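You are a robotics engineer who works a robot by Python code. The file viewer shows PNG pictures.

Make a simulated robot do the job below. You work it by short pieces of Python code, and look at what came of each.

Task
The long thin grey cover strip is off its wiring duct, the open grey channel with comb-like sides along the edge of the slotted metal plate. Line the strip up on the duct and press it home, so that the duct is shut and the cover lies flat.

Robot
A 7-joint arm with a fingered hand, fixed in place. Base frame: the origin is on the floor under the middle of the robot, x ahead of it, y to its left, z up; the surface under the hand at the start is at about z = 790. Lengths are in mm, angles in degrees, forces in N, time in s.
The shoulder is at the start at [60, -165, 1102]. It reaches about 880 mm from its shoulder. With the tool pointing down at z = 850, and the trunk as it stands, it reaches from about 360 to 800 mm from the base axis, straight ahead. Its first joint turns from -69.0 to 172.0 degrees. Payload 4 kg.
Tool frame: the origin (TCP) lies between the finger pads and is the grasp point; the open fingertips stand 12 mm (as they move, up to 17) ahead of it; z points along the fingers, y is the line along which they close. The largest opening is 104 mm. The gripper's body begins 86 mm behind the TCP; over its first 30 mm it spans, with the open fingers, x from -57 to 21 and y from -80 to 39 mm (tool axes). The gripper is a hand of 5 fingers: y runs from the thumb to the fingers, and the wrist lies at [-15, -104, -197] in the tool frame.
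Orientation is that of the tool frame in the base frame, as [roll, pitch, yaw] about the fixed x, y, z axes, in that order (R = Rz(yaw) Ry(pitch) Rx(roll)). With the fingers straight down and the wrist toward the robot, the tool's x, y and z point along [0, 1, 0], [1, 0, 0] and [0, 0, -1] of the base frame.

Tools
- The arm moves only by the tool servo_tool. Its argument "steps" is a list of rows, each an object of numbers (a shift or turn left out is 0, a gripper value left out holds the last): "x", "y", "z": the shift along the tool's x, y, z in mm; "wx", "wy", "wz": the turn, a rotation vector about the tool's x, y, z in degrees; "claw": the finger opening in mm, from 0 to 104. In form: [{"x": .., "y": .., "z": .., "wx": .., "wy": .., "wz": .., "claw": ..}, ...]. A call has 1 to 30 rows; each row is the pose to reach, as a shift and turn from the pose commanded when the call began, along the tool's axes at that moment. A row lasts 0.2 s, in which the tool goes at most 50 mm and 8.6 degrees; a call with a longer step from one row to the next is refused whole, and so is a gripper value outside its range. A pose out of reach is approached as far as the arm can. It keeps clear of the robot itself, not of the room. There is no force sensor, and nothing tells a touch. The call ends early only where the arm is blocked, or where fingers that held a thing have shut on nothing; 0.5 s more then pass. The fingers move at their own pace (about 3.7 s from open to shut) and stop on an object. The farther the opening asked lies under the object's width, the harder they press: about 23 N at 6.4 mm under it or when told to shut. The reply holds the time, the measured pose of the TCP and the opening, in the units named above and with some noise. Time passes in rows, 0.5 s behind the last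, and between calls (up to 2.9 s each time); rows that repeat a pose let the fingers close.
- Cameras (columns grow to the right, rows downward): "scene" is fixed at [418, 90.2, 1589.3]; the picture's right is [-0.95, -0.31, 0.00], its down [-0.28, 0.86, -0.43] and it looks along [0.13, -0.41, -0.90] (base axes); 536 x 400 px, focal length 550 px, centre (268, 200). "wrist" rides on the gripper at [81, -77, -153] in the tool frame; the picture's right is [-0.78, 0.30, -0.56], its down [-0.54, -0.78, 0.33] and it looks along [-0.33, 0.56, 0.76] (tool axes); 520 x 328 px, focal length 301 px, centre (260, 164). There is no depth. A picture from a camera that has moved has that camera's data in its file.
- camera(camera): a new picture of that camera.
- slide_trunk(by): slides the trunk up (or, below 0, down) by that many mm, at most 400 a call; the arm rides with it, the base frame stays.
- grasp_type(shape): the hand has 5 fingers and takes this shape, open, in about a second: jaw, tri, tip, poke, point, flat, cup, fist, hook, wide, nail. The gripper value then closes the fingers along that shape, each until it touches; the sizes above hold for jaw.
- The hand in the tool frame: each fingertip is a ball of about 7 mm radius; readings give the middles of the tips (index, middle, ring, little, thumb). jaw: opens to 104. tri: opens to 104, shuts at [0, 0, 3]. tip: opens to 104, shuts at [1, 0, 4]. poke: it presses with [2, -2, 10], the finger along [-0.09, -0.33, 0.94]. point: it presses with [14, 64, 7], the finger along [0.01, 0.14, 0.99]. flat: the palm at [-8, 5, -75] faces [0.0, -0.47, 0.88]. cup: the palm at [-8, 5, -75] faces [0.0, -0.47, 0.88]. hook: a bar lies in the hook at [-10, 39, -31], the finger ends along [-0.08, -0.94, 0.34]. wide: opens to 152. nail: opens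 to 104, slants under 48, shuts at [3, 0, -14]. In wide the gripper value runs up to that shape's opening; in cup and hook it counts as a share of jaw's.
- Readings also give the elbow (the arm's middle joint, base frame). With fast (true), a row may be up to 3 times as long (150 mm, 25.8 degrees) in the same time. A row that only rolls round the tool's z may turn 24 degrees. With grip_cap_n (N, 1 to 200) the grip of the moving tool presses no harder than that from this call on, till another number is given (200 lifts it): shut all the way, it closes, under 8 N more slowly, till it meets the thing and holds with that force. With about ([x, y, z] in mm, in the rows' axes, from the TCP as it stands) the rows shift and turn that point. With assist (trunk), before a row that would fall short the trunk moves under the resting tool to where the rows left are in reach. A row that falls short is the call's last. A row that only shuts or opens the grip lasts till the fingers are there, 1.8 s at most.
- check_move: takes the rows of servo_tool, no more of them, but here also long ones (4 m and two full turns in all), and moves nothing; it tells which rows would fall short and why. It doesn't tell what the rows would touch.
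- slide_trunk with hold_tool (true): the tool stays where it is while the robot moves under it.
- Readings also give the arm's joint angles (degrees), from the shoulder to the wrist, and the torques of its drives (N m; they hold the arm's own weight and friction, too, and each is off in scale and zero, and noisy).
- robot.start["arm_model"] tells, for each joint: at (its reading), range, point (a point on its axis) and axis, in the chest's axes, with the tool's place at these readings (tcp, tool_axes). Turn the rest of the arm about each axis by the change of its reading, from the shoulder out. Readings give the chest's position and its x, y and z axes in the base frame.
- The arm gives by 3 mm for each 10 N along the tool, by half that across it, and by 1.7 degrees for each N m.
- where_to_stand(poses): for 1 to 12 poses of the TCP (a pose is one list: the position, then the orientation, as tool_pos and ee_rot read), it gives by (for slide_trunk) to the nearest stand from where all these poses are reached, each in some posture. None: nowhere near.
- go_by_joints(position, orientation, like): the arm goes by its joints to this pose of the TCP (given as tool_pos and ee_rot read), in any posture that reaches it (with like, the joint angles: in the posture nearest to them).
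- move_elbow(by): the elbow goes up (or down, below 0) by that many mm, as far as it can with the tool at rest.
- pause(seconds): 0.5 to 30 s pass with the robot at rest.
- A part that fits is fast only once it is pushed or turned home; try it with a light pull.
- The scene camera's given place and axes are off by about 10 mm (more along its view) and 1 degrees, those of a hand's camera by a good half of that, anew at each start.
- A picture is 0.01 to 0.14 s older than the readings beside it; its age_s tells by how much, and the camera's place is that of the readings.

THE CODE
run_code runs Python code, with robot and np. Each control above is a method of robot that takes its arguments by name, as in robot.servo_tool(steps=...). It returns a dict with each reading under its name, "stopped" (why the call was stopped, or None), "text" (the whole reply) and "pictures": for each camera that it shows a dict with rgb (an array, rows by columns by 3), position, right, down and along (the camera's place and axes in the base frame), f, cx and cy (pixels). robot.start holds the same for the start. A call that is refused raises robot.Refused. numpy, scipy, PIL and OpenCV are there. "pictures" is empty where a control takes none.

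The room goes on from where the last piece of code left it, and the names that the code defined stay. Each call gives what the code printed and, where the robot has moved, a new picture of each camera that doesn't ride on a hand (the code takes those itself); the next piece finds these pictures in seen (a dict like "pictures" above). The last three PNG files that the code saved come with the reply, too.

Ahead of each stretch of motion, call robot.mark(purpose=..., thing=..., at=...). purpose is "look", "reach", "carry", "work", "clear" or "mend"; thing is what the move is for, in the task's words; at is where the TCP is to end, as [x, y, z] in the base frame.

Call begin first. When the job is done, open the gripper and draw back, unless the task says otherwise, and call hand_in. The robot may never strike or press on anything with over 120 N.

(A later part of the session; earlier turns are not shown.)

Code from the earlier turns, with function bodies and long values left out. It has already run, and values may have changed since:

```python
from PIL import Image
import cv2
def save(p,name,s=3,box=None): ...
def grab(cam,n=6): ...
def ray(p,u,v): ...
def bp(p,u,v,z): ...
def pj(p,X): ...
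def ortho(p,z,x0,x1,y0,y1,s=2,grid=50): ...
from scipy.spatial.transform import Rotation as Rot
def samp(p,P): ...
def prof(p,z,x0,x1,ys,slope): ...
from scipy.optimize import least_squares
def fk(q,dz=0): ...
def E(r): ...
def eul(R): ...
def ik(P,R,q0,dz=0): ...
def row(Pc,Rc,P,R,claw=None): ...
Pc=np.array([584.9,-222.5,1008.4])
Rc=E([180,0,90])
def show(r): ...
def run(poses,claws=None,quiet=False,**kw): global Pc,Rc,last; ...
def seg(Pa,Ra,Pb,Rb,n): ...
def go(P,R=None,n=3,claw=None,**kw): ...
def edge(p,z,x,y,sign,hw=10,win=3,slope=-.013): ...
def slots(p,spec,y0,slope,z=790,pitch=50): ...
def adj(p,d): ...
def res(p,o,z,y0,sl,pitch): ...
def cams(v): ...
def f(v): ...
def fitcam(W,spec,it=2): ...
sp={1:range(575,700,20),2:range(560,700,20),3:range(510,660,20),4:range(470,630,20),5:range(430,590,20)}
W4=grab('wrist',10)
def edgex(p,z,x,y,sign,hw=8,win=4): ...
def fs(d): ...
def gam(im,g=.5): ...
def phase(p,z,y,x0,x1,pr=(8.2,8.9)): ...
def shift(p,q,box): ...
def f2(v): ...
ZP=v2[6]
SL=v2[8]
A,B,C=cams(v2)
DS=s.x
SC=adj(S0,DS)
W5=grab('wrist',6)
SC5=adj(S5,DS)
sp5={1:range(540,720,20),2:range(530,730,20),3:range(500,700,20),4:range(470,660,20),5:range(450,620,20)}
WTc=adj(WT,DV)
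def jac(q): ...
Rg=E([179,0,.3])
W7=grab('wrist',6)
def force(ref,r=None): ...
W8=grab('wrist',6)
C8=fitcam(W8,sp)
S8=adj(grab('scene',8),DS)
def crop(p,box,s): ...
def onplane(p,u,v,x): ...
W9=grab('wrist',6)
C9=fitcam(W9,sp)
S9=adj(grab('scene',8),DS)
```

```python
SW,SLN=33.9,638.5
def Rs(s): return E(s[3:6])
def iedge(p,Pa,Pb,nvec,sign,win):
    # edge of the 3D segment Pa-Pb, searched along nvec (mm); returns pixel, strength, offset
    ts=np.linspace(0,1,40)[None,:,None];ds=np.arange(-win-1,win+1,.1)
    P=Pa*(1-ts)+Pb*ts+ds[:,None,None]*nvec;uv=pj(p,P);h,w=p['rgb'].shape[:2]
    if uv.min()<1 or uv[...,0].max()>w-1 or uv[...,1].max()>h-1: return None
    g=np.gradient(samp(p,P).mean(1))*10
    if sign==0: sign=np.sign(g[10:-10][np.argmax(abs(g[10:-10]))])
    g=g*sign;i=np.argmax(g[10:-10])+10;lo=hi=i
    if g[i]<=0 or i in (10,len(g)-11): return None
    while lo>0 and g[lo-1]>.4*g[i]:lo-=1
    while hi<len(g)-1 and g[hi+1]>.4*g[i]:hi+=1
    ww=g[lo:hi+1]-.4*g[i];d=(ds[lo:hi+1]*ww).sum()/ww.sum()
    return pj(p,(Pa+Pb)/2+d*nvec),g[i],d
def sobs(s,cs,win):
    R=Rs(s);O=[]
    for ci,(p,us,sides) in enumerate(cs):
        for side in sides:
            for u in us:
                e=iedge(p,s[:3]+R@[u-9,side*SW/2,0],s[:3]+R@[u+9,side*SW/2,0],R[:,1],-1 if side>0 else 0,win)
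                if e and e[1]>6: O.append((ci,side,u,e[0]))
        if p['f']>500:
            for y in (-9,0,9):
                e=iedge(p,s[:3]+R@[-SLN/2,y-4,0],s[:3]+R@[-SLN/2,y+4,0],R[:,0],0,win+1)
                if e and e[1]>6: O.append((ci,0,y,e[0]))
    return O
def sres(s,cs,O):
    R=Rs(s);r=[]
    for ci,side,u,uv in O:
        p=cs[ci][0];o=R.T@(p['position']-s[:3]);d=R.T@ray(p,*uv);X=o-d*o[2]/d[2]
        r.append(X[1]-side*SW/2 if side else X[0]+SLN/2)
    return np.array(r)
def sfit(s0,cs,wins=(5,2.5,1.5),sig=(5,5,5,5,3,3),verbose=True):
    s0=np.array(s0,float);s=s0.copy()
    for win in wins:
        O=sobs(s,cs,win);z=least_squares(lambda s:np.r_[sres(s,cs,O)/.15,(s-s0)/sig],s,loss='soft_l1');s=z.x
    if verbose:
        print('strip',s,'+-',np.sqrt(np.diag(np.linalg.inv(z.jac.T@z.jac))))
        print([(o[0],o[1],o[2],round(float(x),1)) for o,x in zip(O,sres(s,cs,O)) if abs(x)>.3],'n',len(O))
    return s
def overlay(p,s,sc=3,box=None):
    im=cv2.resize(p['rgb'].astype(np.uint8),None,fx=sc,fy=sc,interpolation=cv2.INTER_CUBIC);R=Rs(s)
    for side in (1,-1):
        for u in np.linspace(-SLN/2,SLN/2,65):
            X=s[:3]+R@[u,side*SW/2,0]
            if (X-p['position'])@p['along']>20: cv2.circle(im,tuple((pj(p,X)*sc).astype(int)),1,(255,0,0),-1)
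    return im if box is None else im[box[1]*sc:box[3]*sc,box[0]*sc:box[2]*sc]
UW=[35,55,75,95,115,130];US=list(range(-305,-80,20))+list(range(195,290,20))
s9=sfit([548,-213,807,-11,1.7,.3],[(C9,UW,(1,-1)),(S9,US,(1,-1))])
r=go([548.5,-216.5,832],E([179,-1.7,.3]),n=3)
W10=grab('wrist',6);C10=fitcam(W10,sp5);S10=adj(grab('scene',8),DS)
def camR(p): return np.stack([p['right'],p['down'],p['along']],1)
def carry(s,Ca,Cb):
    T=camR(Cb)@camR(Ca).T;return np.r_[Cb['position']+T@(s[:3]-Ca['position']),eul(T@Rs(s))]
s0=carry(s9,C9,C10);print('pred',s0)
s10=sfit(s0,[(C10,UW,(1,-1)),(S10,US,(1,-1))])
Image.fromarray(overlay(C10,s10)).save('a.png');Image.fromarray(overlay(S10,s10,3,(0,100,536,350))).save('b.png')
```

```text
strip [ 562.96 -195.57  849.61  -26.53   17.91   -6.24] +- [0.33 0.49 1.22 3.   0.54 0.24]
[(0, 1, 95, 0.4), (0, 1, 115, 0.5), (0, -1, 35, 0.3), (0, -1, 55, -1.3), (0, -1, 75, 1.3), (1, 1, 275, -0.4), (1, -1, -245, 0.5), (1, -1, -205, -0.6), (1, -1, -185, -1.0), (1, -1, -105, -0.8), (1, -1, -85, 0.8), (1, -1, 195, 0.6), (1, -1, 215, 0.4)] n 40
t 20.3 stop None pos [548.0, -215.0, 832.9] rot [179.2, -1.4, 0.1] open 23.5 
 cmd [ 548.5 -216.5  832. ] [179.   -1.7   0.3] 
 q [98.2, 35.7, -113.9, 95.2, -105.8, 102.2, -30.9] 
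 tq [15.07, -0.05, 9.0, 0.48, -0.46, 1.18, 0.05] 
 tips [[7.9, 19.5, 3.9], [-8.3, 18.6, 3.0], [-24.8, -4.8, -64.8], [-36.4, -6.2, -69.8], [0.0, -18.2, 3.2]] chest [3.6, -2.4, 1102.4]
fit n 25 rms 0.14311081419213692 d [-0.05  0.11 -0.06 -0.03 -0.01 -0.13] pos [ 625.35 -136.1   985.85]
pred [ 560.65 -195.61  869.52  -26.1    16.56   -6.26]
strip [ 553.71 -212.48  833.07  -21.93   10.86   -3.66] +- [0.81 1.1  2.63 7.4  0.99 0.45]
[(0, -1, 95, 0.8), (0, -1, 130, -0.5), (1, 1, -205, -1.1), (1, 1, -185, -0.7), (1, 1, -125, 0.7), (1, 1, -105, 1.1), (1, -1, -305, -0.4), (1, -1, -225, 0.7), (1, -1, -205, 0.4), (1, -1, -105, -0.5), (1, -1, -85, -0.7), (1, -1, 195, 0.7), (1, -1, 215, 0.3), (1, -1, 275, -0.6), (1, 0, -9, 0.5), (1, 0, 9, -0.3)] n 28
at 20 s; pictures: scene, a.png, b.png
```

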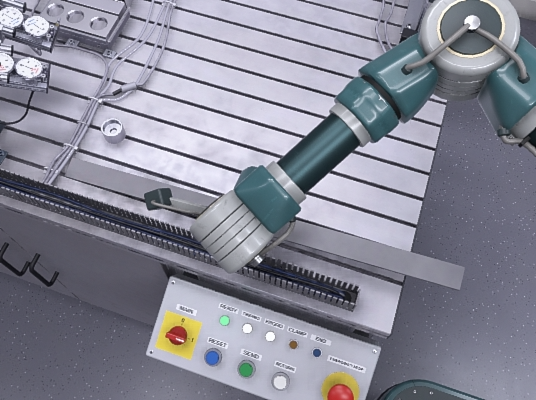

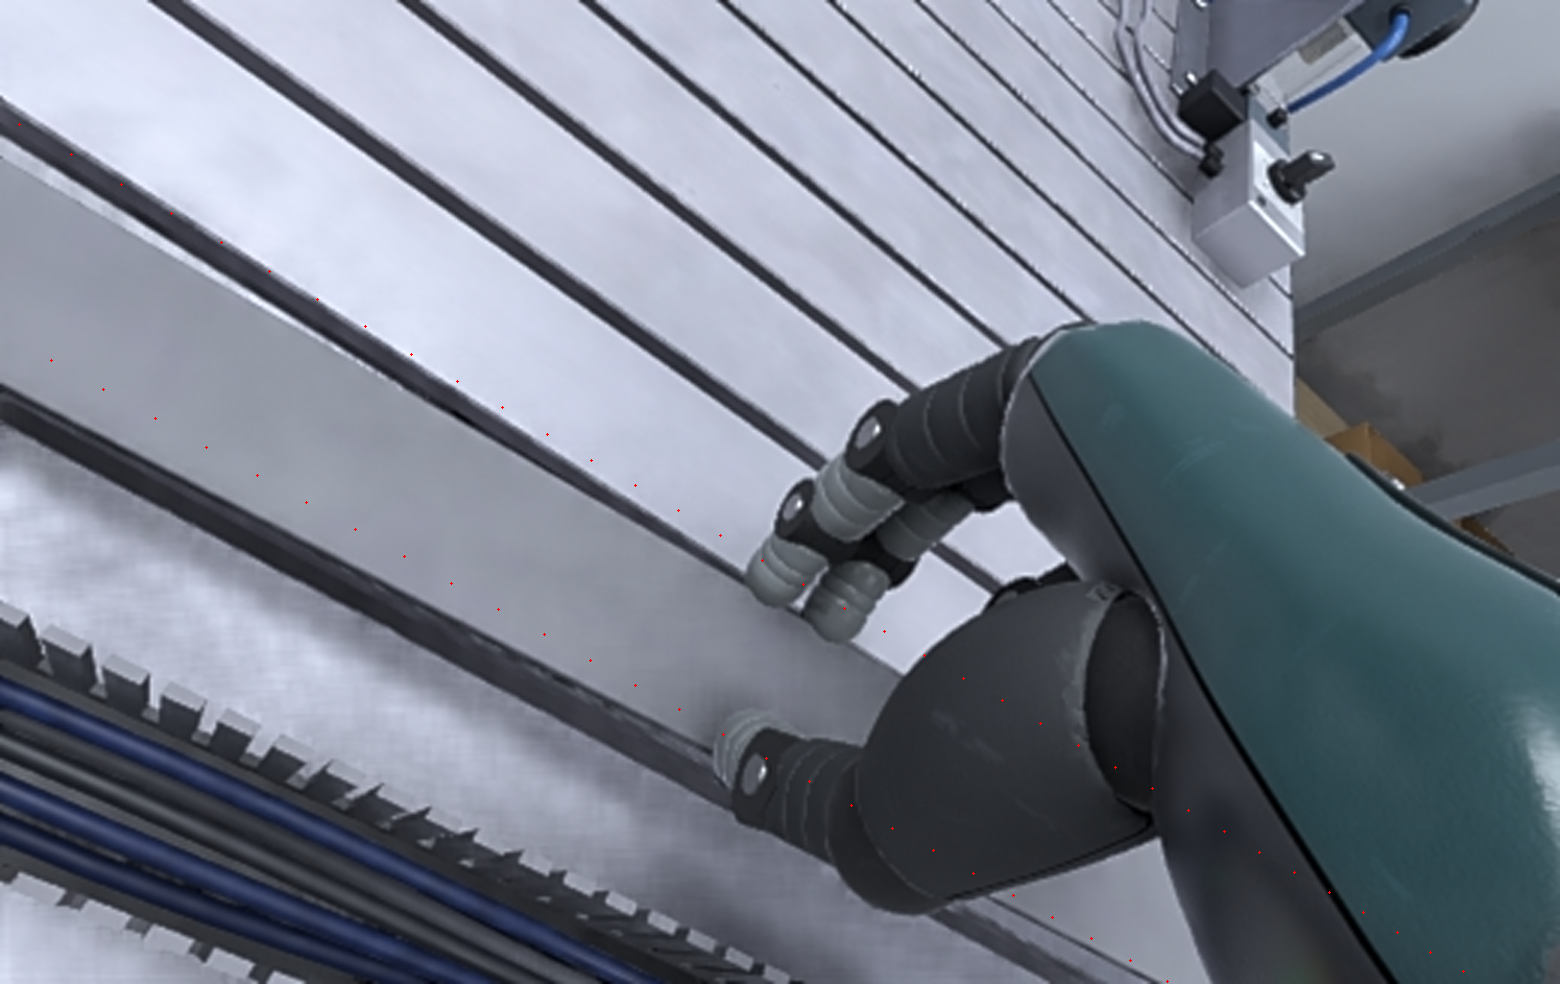

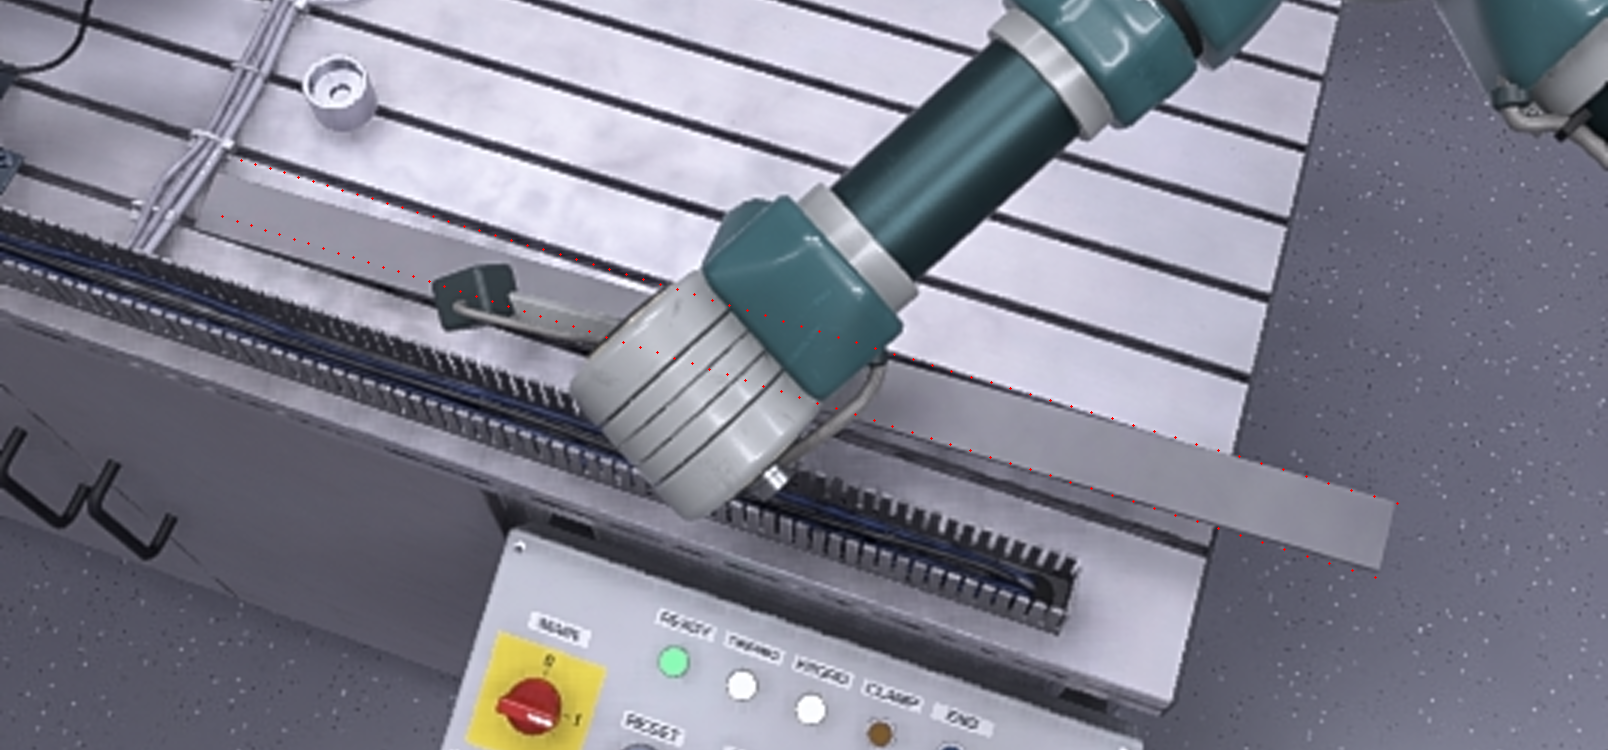

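```python
Image.fromarray(np.vstack([np.hstack([ortho(p,ZP+7.8,x,x+100,-270,-185,s=5,grid=10) for x in (200,400,790)]) for p in (SC5,S8,S9,S10)])).save('a.png')
Image.fromarray(gam(np.hstack([crop(p,(215,150,305,280),9) for p in (W9,W10)]),.8)).save('c.png')
# strip edges in the tool frame, on plane z=+6
def tooled(W,xs=(35,60,85,110,130),y0=(-19.5,16),sl=(0,0),win=4):
    p=dict(WTc);p['rgb']=W['rgb'];out=[]
    for y,k,sg in zip(y0,sl,(1,0)):
        l=[]
        for x in xs:
            e=iedge(p,np.array([x-6,y+k*(x-6),6.]),np.array([x+6,y+k*(x+6),6.]),np.array([0,1.,0]),sg,win)
            l.append(y+k*x+e[2] if e else np.nan)
        out.append(l)
    return np.array(out)
for W in (W4,W7,W8,W9): print(tooled(W,sl=(-.01,-.02)))
print(tooled(W10,sl=(-.025,-.05)))
```

```text
[[-19.29 -19.41 -19.47 -19.6     nan]
 [ 16.78  16.53  16.33  16.14  15.99]]
[[-16.36 -16.41    nan    nan    nan]
 [ 18.38  18.28    nan    nan    nan]]
[[-20.41 -20.58 -20.68 -20.91    nan]
 [ 15.23  14.76  14.4   14.07  13.83]]
[[-21.06 -21.33 -21.51 -21.83    nan]
 [ 14.35  13.82  13.35  12.93  12.55]]
[[-22.13 -23.09 -24.03 -25.01    nan]
 [ 16.14  11.16   9.8    9.31   8.94]]
at 20 s; pictures: a.png, c.png
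```

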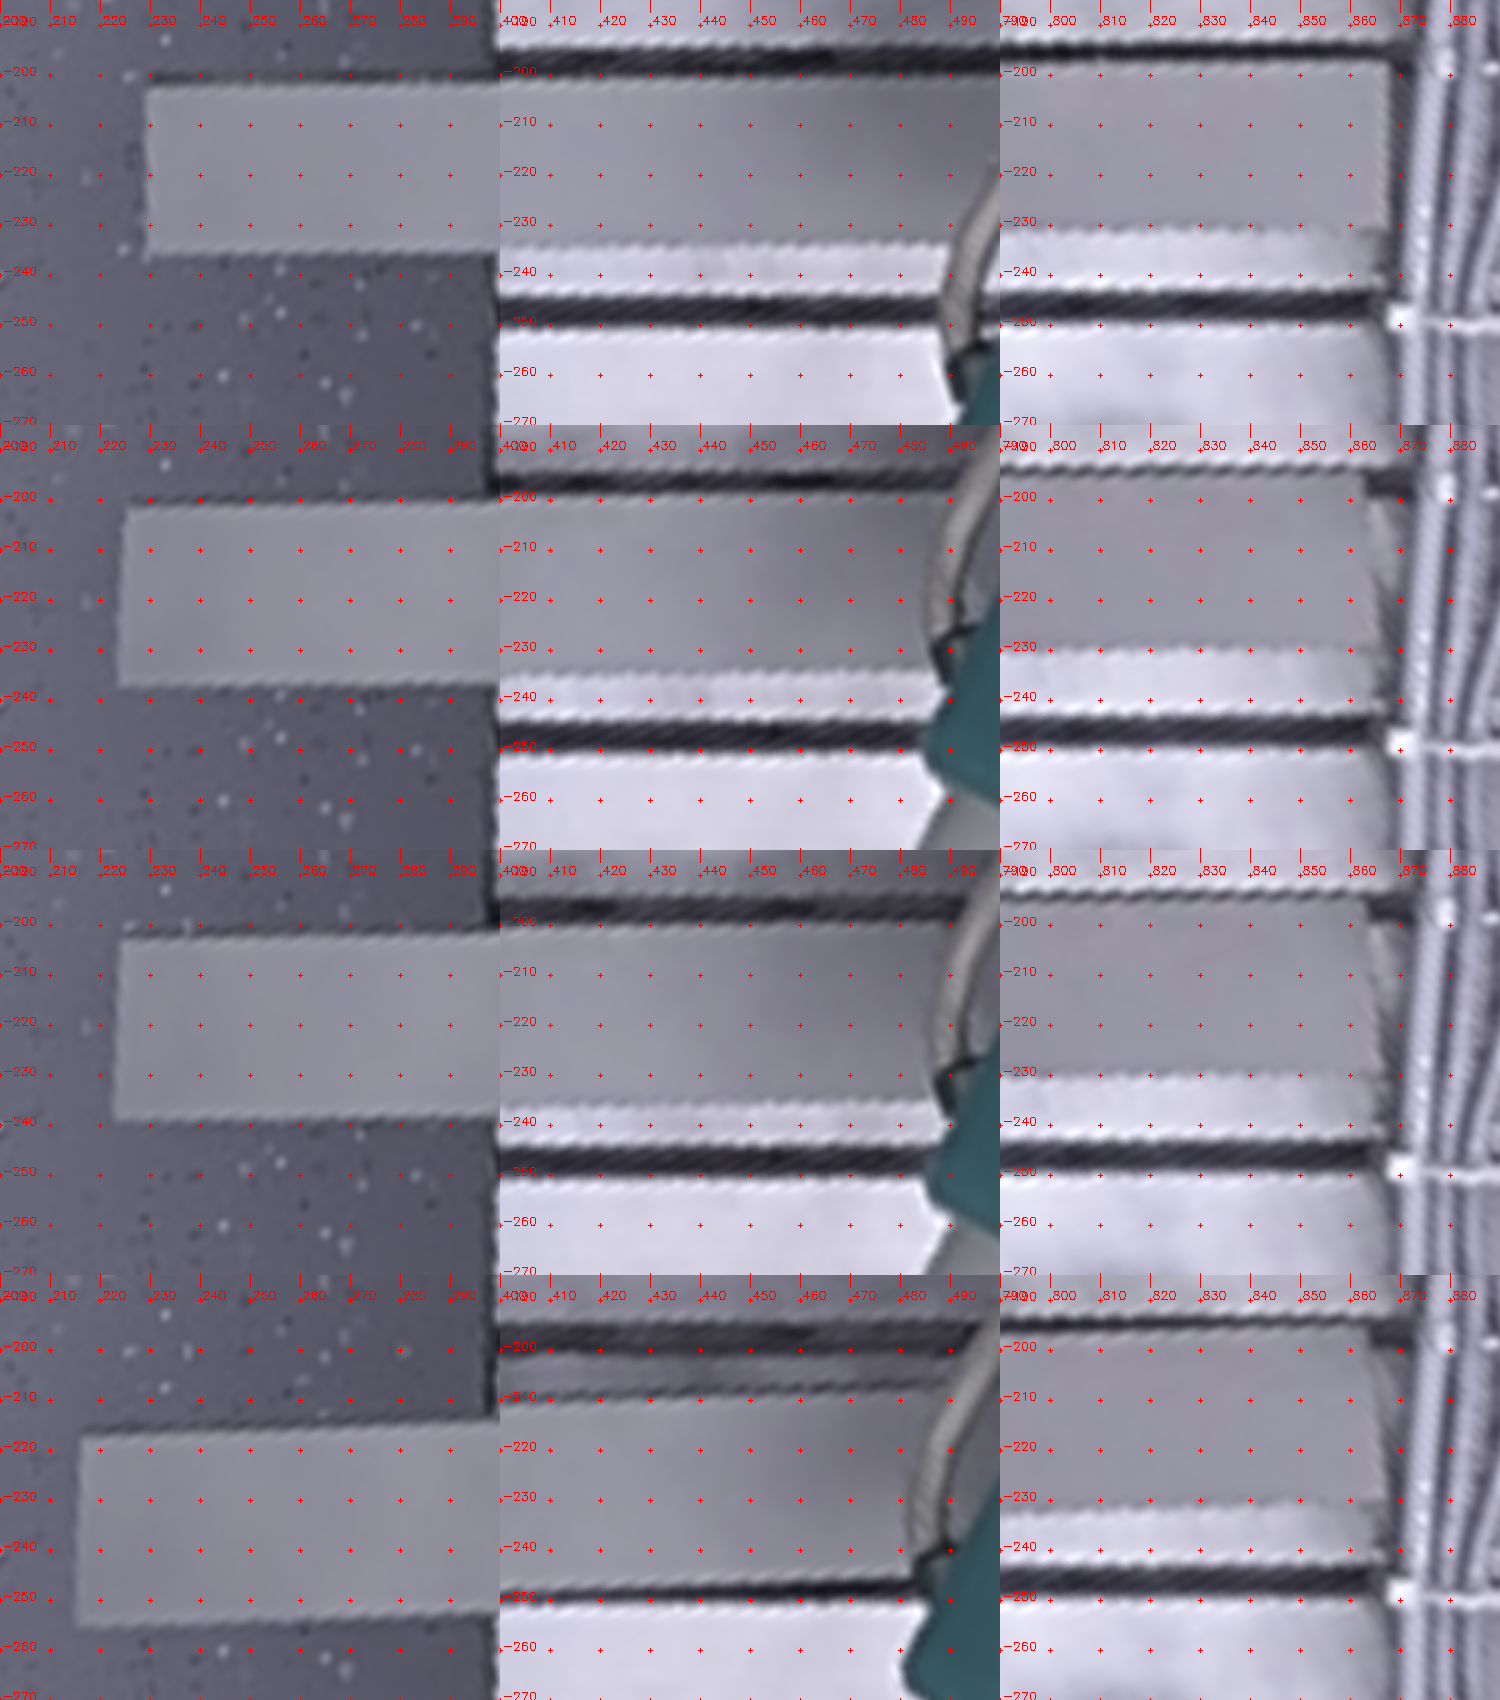

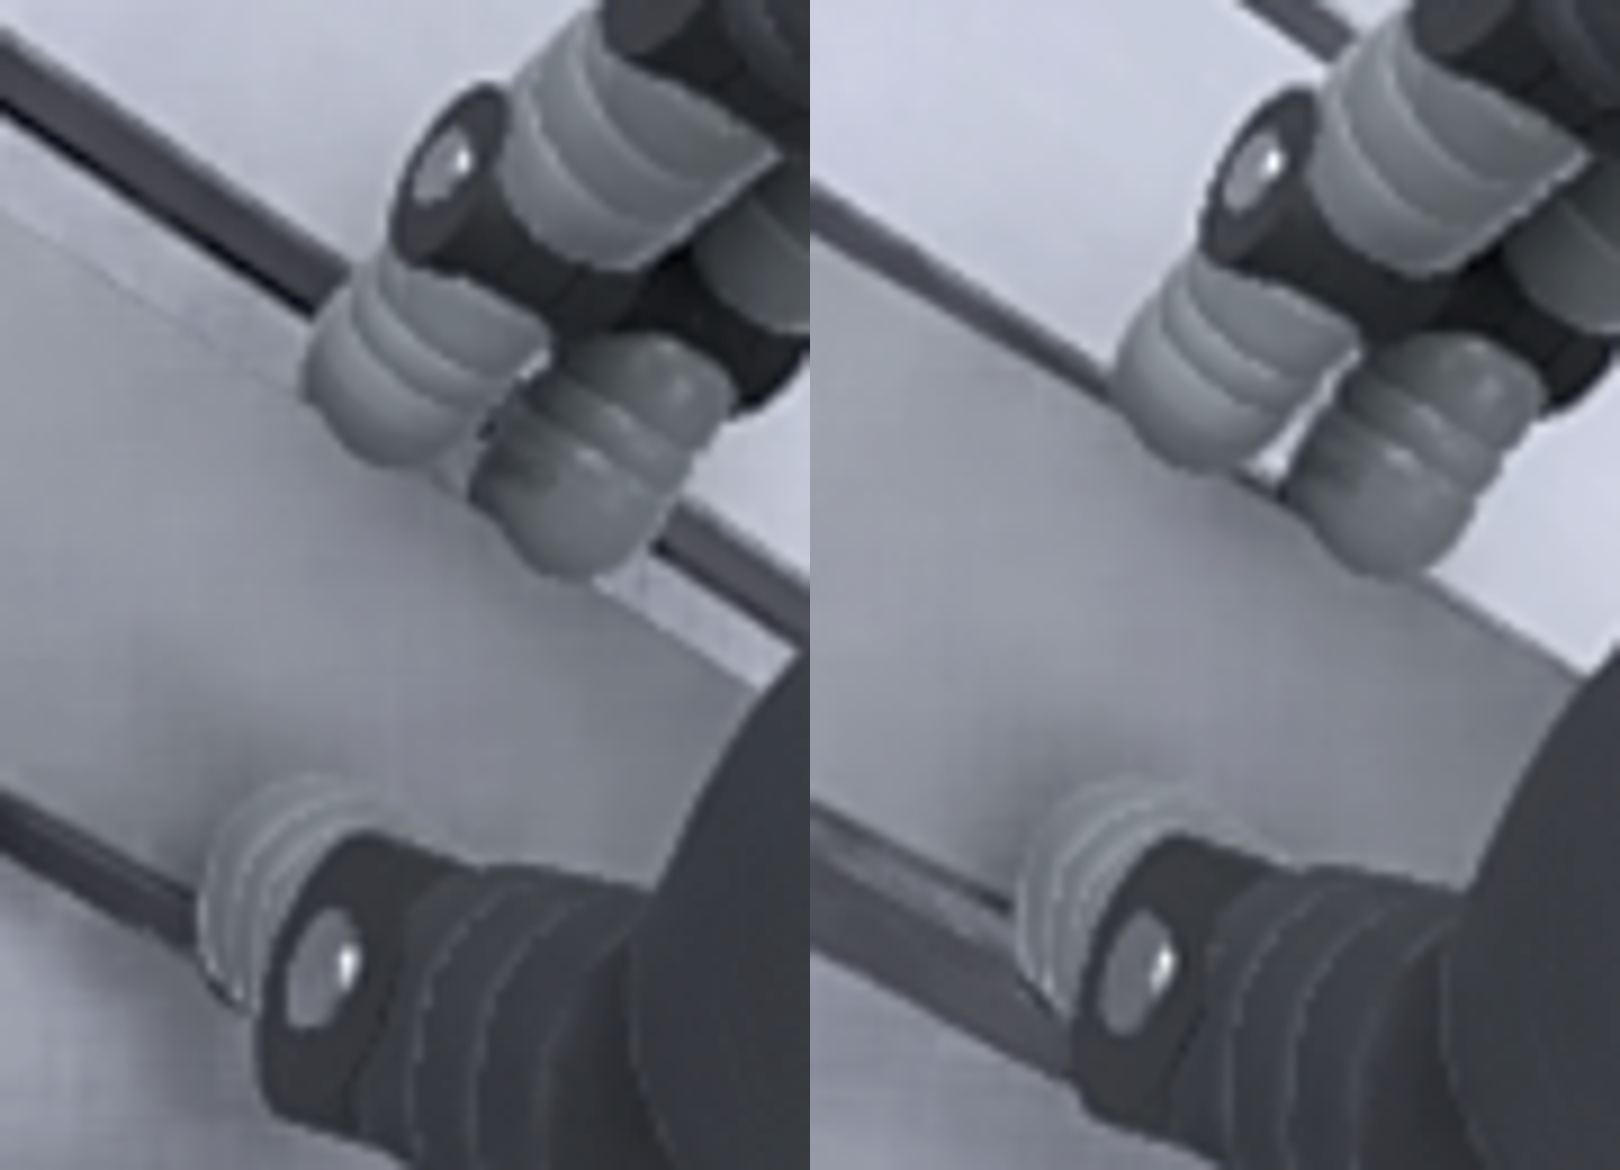

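```python
def about(pt,R,shift=(0,0,0)):
    return Pc+Rc@np.array(pt,float)+np.array(shift,float)-R@np.array(pt,float)
Rn=Rot.from_rotvec(np.radians(13)*E([0,5,0])[:,0]).as_matrix()@Rc
Pn=about([0,13,9],Rn);print(Pn,eul(Rn))
print(robot.check_move(steps=[row(Pc,Rc,Pn,Rn)])['text'])
r=go(Pn,Rn,n=5)
sp6={2:range(550,730,20),3:range(520,700,20),4:range(490,660,20),5:range(460,620,20),6:range(440,590,20)}
W11=grab('wrist',6);C11=fitcam(W11,sp6);S11=adj(grab('scene',8),DS)
print(tooled(W11,sl=(-.025,-.05)))
Image.fromarray(np.vstack([np.hstack([ortho(p,ZP+7.8,x,x+100,-270,-180,s=5,grid=10) for x in (200,400,790)]) for p in (S10,S11)])).save('a.png')
save(W11,'w.png')
```

```text
[ 548.74 -218.8   834.73] [-168.04   -1.6    -1.21]
every row is in reach
fingertips at the last pose, as now bent (base frame): [[556.0, -235.0, 828.0], [540.0, -235.0, 828.0], [521.0, -225.0, 899.0], [509.0, -225.0, 904.0], [549.0, -199.0, 836.0]]
t 21.7 stop None pos [548.9, -216.6, 835.9] rot [-168.2, -1.5, -1.3] open 22.5 
 cmd [ 548.74 -218.8   834.73] [-168.04   -1.6    -1.21] 
 q [97.9, 43.0, -109.5, 96.5, -101.9, 95.1, -35.0] 
 tq [13.99, -0.03, 9.7, 0.43, -0.36, 0.88, 0.04] 
 tips [[7.9, 19.5, 3.9], [-9.2, 19.2, 3.8], [-24.8, -4.8, -64.8], [-36.4, -6.2, -69.8], [0.0, -18.2, 3.2]] chest [3.5, -2.8, 1102.4]
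fit n 25 rms 0.05734613682941888 d [ 0.07  0.2  -0.58  0.02  0.03 -0.19] pos [ 627.95 -175.22 1002.57]
[[-21.33 -21.6  -21.78 -22.07    nan]
 [ 17.84    nan  13.22  12.96  12.72]]
at 22 s; pictures: scene, a.png, w.png
```

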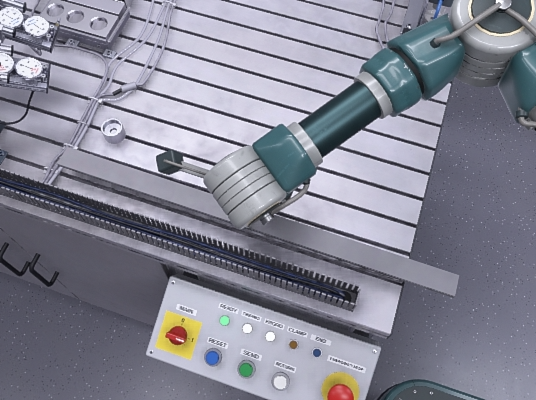

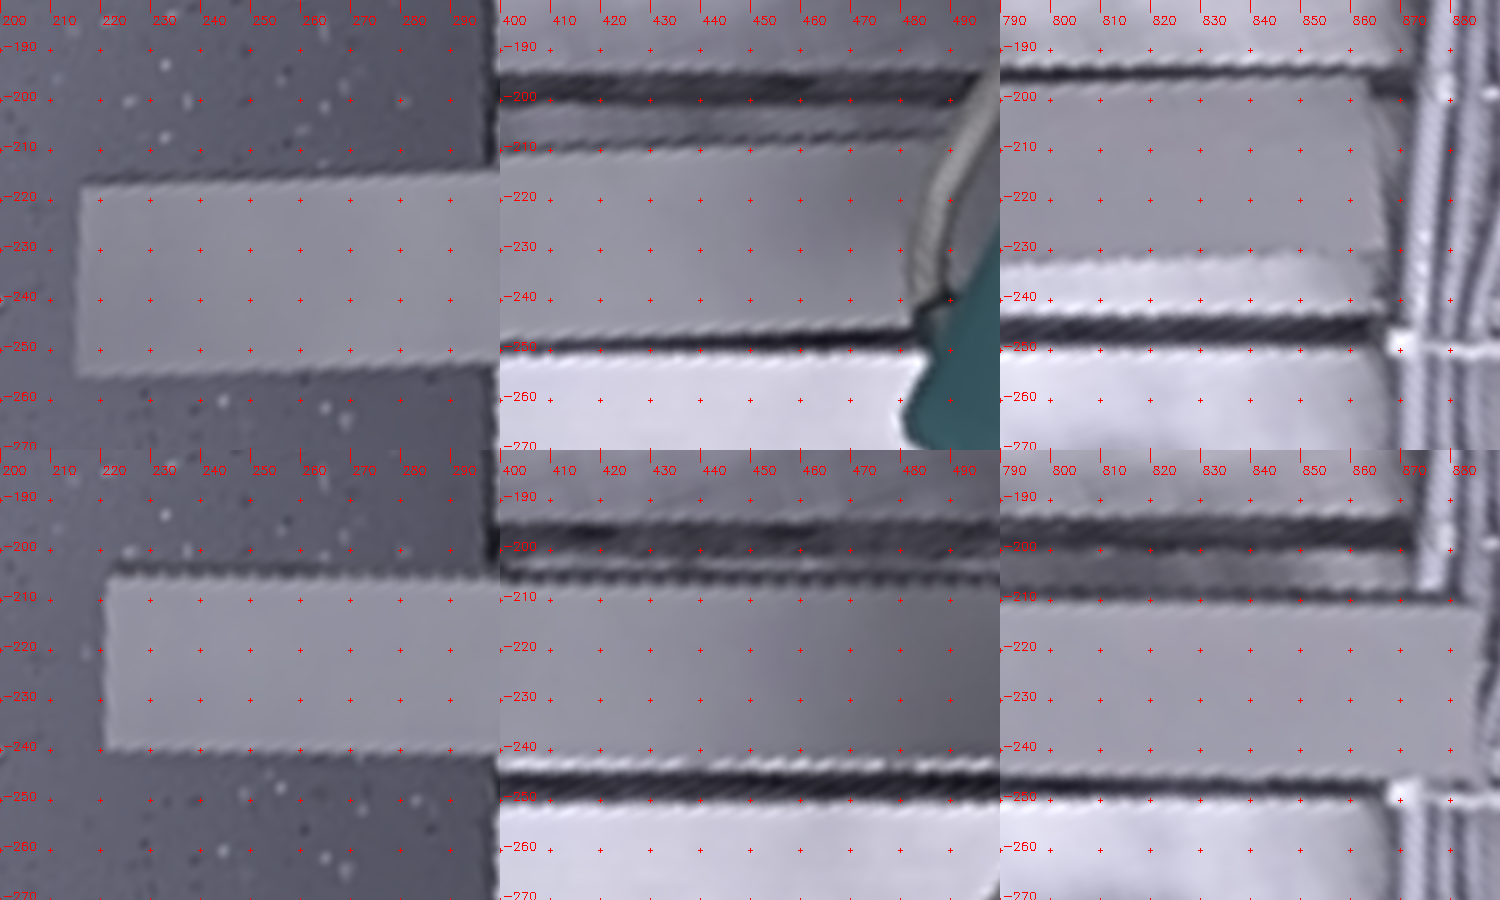

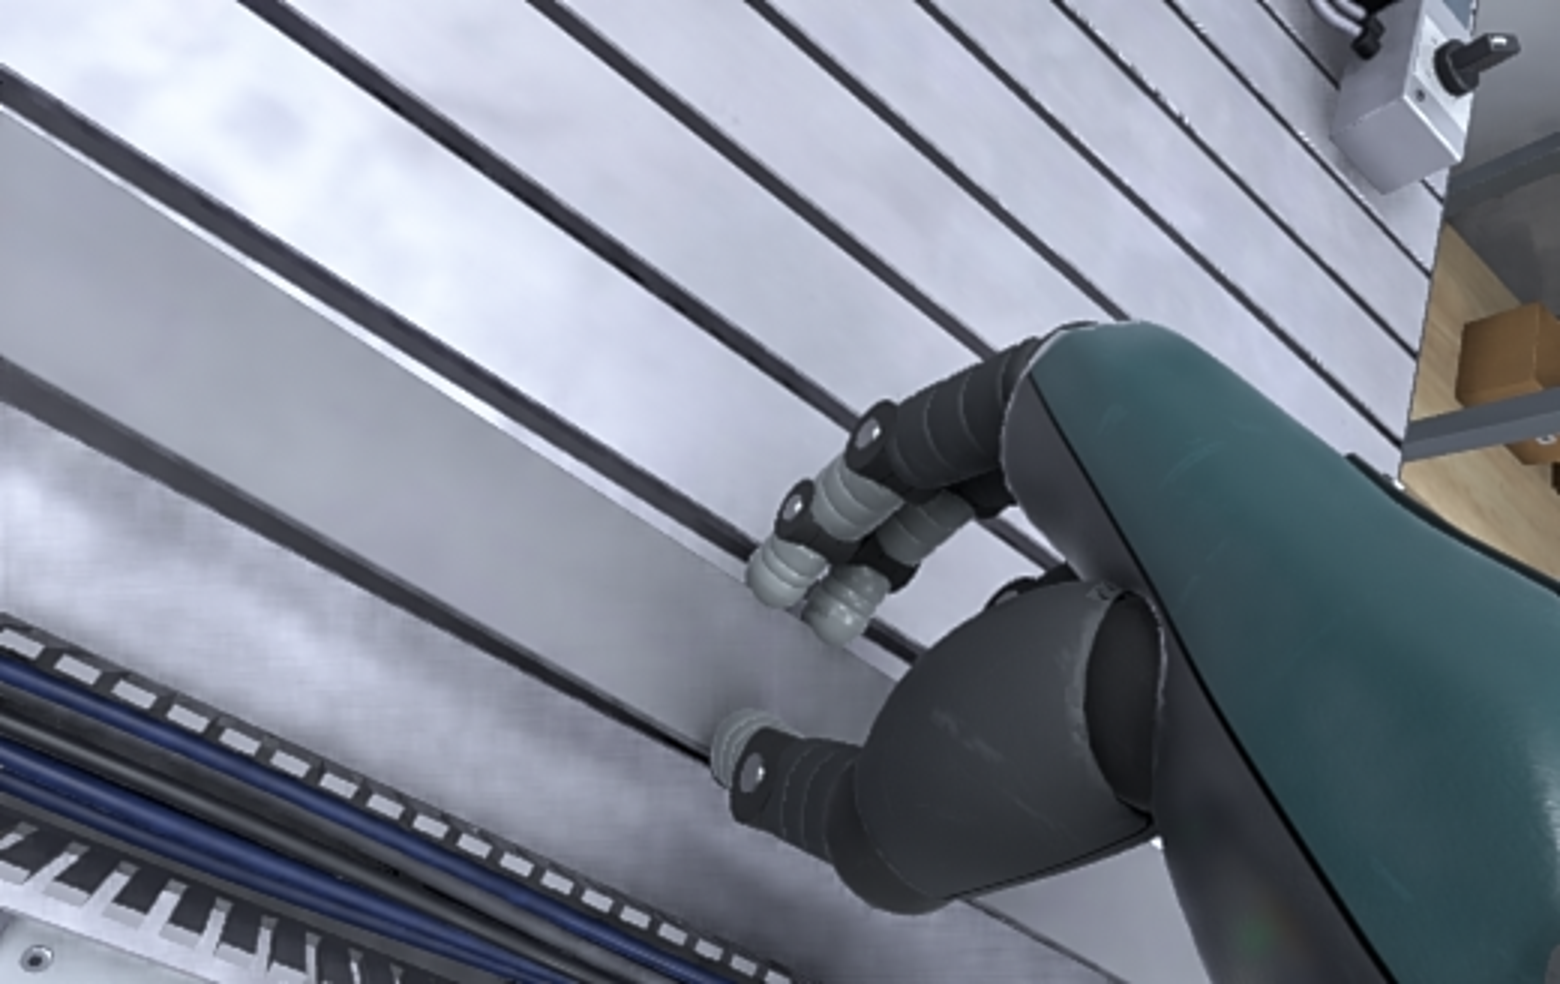

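```python
def sobs(s,cs,win):
    R=Rs(s);O=[]
    for ci,(p,us,sides) in enumerate(cs):
        for side,sg in sides:
            for u in us:
                e=iedge(p,s[:3]+R@[u-9,side*SW/2,0],s[:3]+R@[u+9,side*SW/2,0],R[:,1],sg,win)
                if e and e[1]>6: O.append((ci,side,u,e[0]))
        if p['f']>500 and ci==1:
          for end in (-1,1):
            for y in (-9,0,9):
                e=iedge(p,s[:3]+R@[end*SLN/2,y-4,0],s[:3]+R@[end*SLN/2,y+4,0],R[:,0],ENDS[end],win+1)
                if e and e[1]>6: O.append((ci,2*end,y,e[0]))
    return O
ENDS={-1:1,1:-1}
def sres(s,cs,O):
    R=Rs(s);r=[]
    for ci,side,u,uv in O:
        p=cs[ci][0];o=R.T@(p['position']-s[:3]);d=R.T@ray(p,*uv);X=o-d*o[2]/d[2]
        r.append(X[1]-side*SW/2 if abs(side)==1 else X[0]-side*SLN/4)
    return np.array(r)
s11=sfit([548,-215.5,826,0,0,-.3],[(C11,[35,50,65,80,95,110],((1,-1),(-1,-1))),(S11,list(range(-305,-60,20))+list(range(200,300,20)),((1,-1),)),(S11,[-305,-285,-265],((-1,1),))],wins=(2.5,1.5,1),sig=(3,3,3,3,1,1))
Pm=np.array(last['tool_pos']);Rm=E(last['ee_rot']);print('in hand',Rm.T@(s11[:3]-Pm),eul(Rm.T@Rs(s11)))
Image.fromarray(overlay(C11,s11)).save('a.png');Image.fromarray(overlay(S11,s11,3,(0,100,536,350))).save('b.png')
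ZD=ZP+40
def toothy(p,y,x0,x1):
    ys=np.arange(y-4,y+4,.1);xs=np.arange(x0,x1,.2);X,Y=np.meshgrid(xs,ys);a=samp(p,np.stack([X,Y+SL*(X-xs.mean()),X*0+ZD],-1))
    m=a.mean(1);return round(ys[np.argmax(m)],2)
print('scene left teeth',[(x,toothy(SC,-134,x-25,x+25)) for x in range(400,900,60)])
print('A inner edges',[(x,round(edge(A,ZD,x,-135.5,1,hw=25,win=2,slope=SL)[0],2),round(edge(A,ZD,x,-161.5,-1,hw=25,win=2,slope=SL)[0],2)) for x in range(530,950,60)])
print('near end',edgex(SC,ZP+2,360,-150,-1,hw=8),edgex(SC,ZD,360,-128,-1,hw=3),'far (A)',edgex(A,ZP+2,997,-139,1,hw=3,win=6),phase(SC,ZD,-134.3,370,900))
Image.fromarray(np.vstack([ortho(p,ZD,x,x+170,-172,-122,s=10,grid=10) for p,x in ((SC,345),(A,510),(C11,510),(A,850))])).save('c.png')
```

```text
strip [ 547.5  -213.12  825.26    0.32   -0.25   -0.42] +- [0.56 0.22 0.58 0.38 0.28 0.11]
[(0, -1, 110, -0.4), (1, 1, -65, 0.4), (1, 2, -9, -0.7), (1, 2, 9, 1.5)] n 39
in hand [-1.75 -1.21 11.07] [168.54  -1.4   -0.61]
scene left teeth [(400, np.float64(-134.5)), (460, np.float64(-134.3)), (520, np.float64(-134.2)), (580, np.float64(-134.0)), (640, np.float64(-133.9)), (700, np.float64(-133.7)), (760, np.float64(-133.5)), (820, np.float64(-133.5)), (880, np.float64(-133.3))]
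A inner edges [(530, np.float64(-135.86), np.float64(-161.39)), (590, np.float64(-135.78), np.float64(-161.19)), (650, np.float64(-135.64), np.float64(-161.08)), (710, np.float64(-135.49), np.float64(-160.94)), (770, np.float64(-135.44), np.float64(-160.78)), (830, np.float64(-135.4), np.float64(-160.75)), (890, np.float64(-135.25), np.float64(-160.58))]
near end (np.float64(357.9498634028368), np.float64(40.446500100920986)) (np.float64(360.83045786290035), np.float64(31.684470427852816)) far (A) (np.float64(997.1453314226062), np.float64(12.136851391969827)) (np.float64(8.484), np.float64(636.4), np.float64(25.7))
at 22 s; pictures: a.png, b.png, c.png
```

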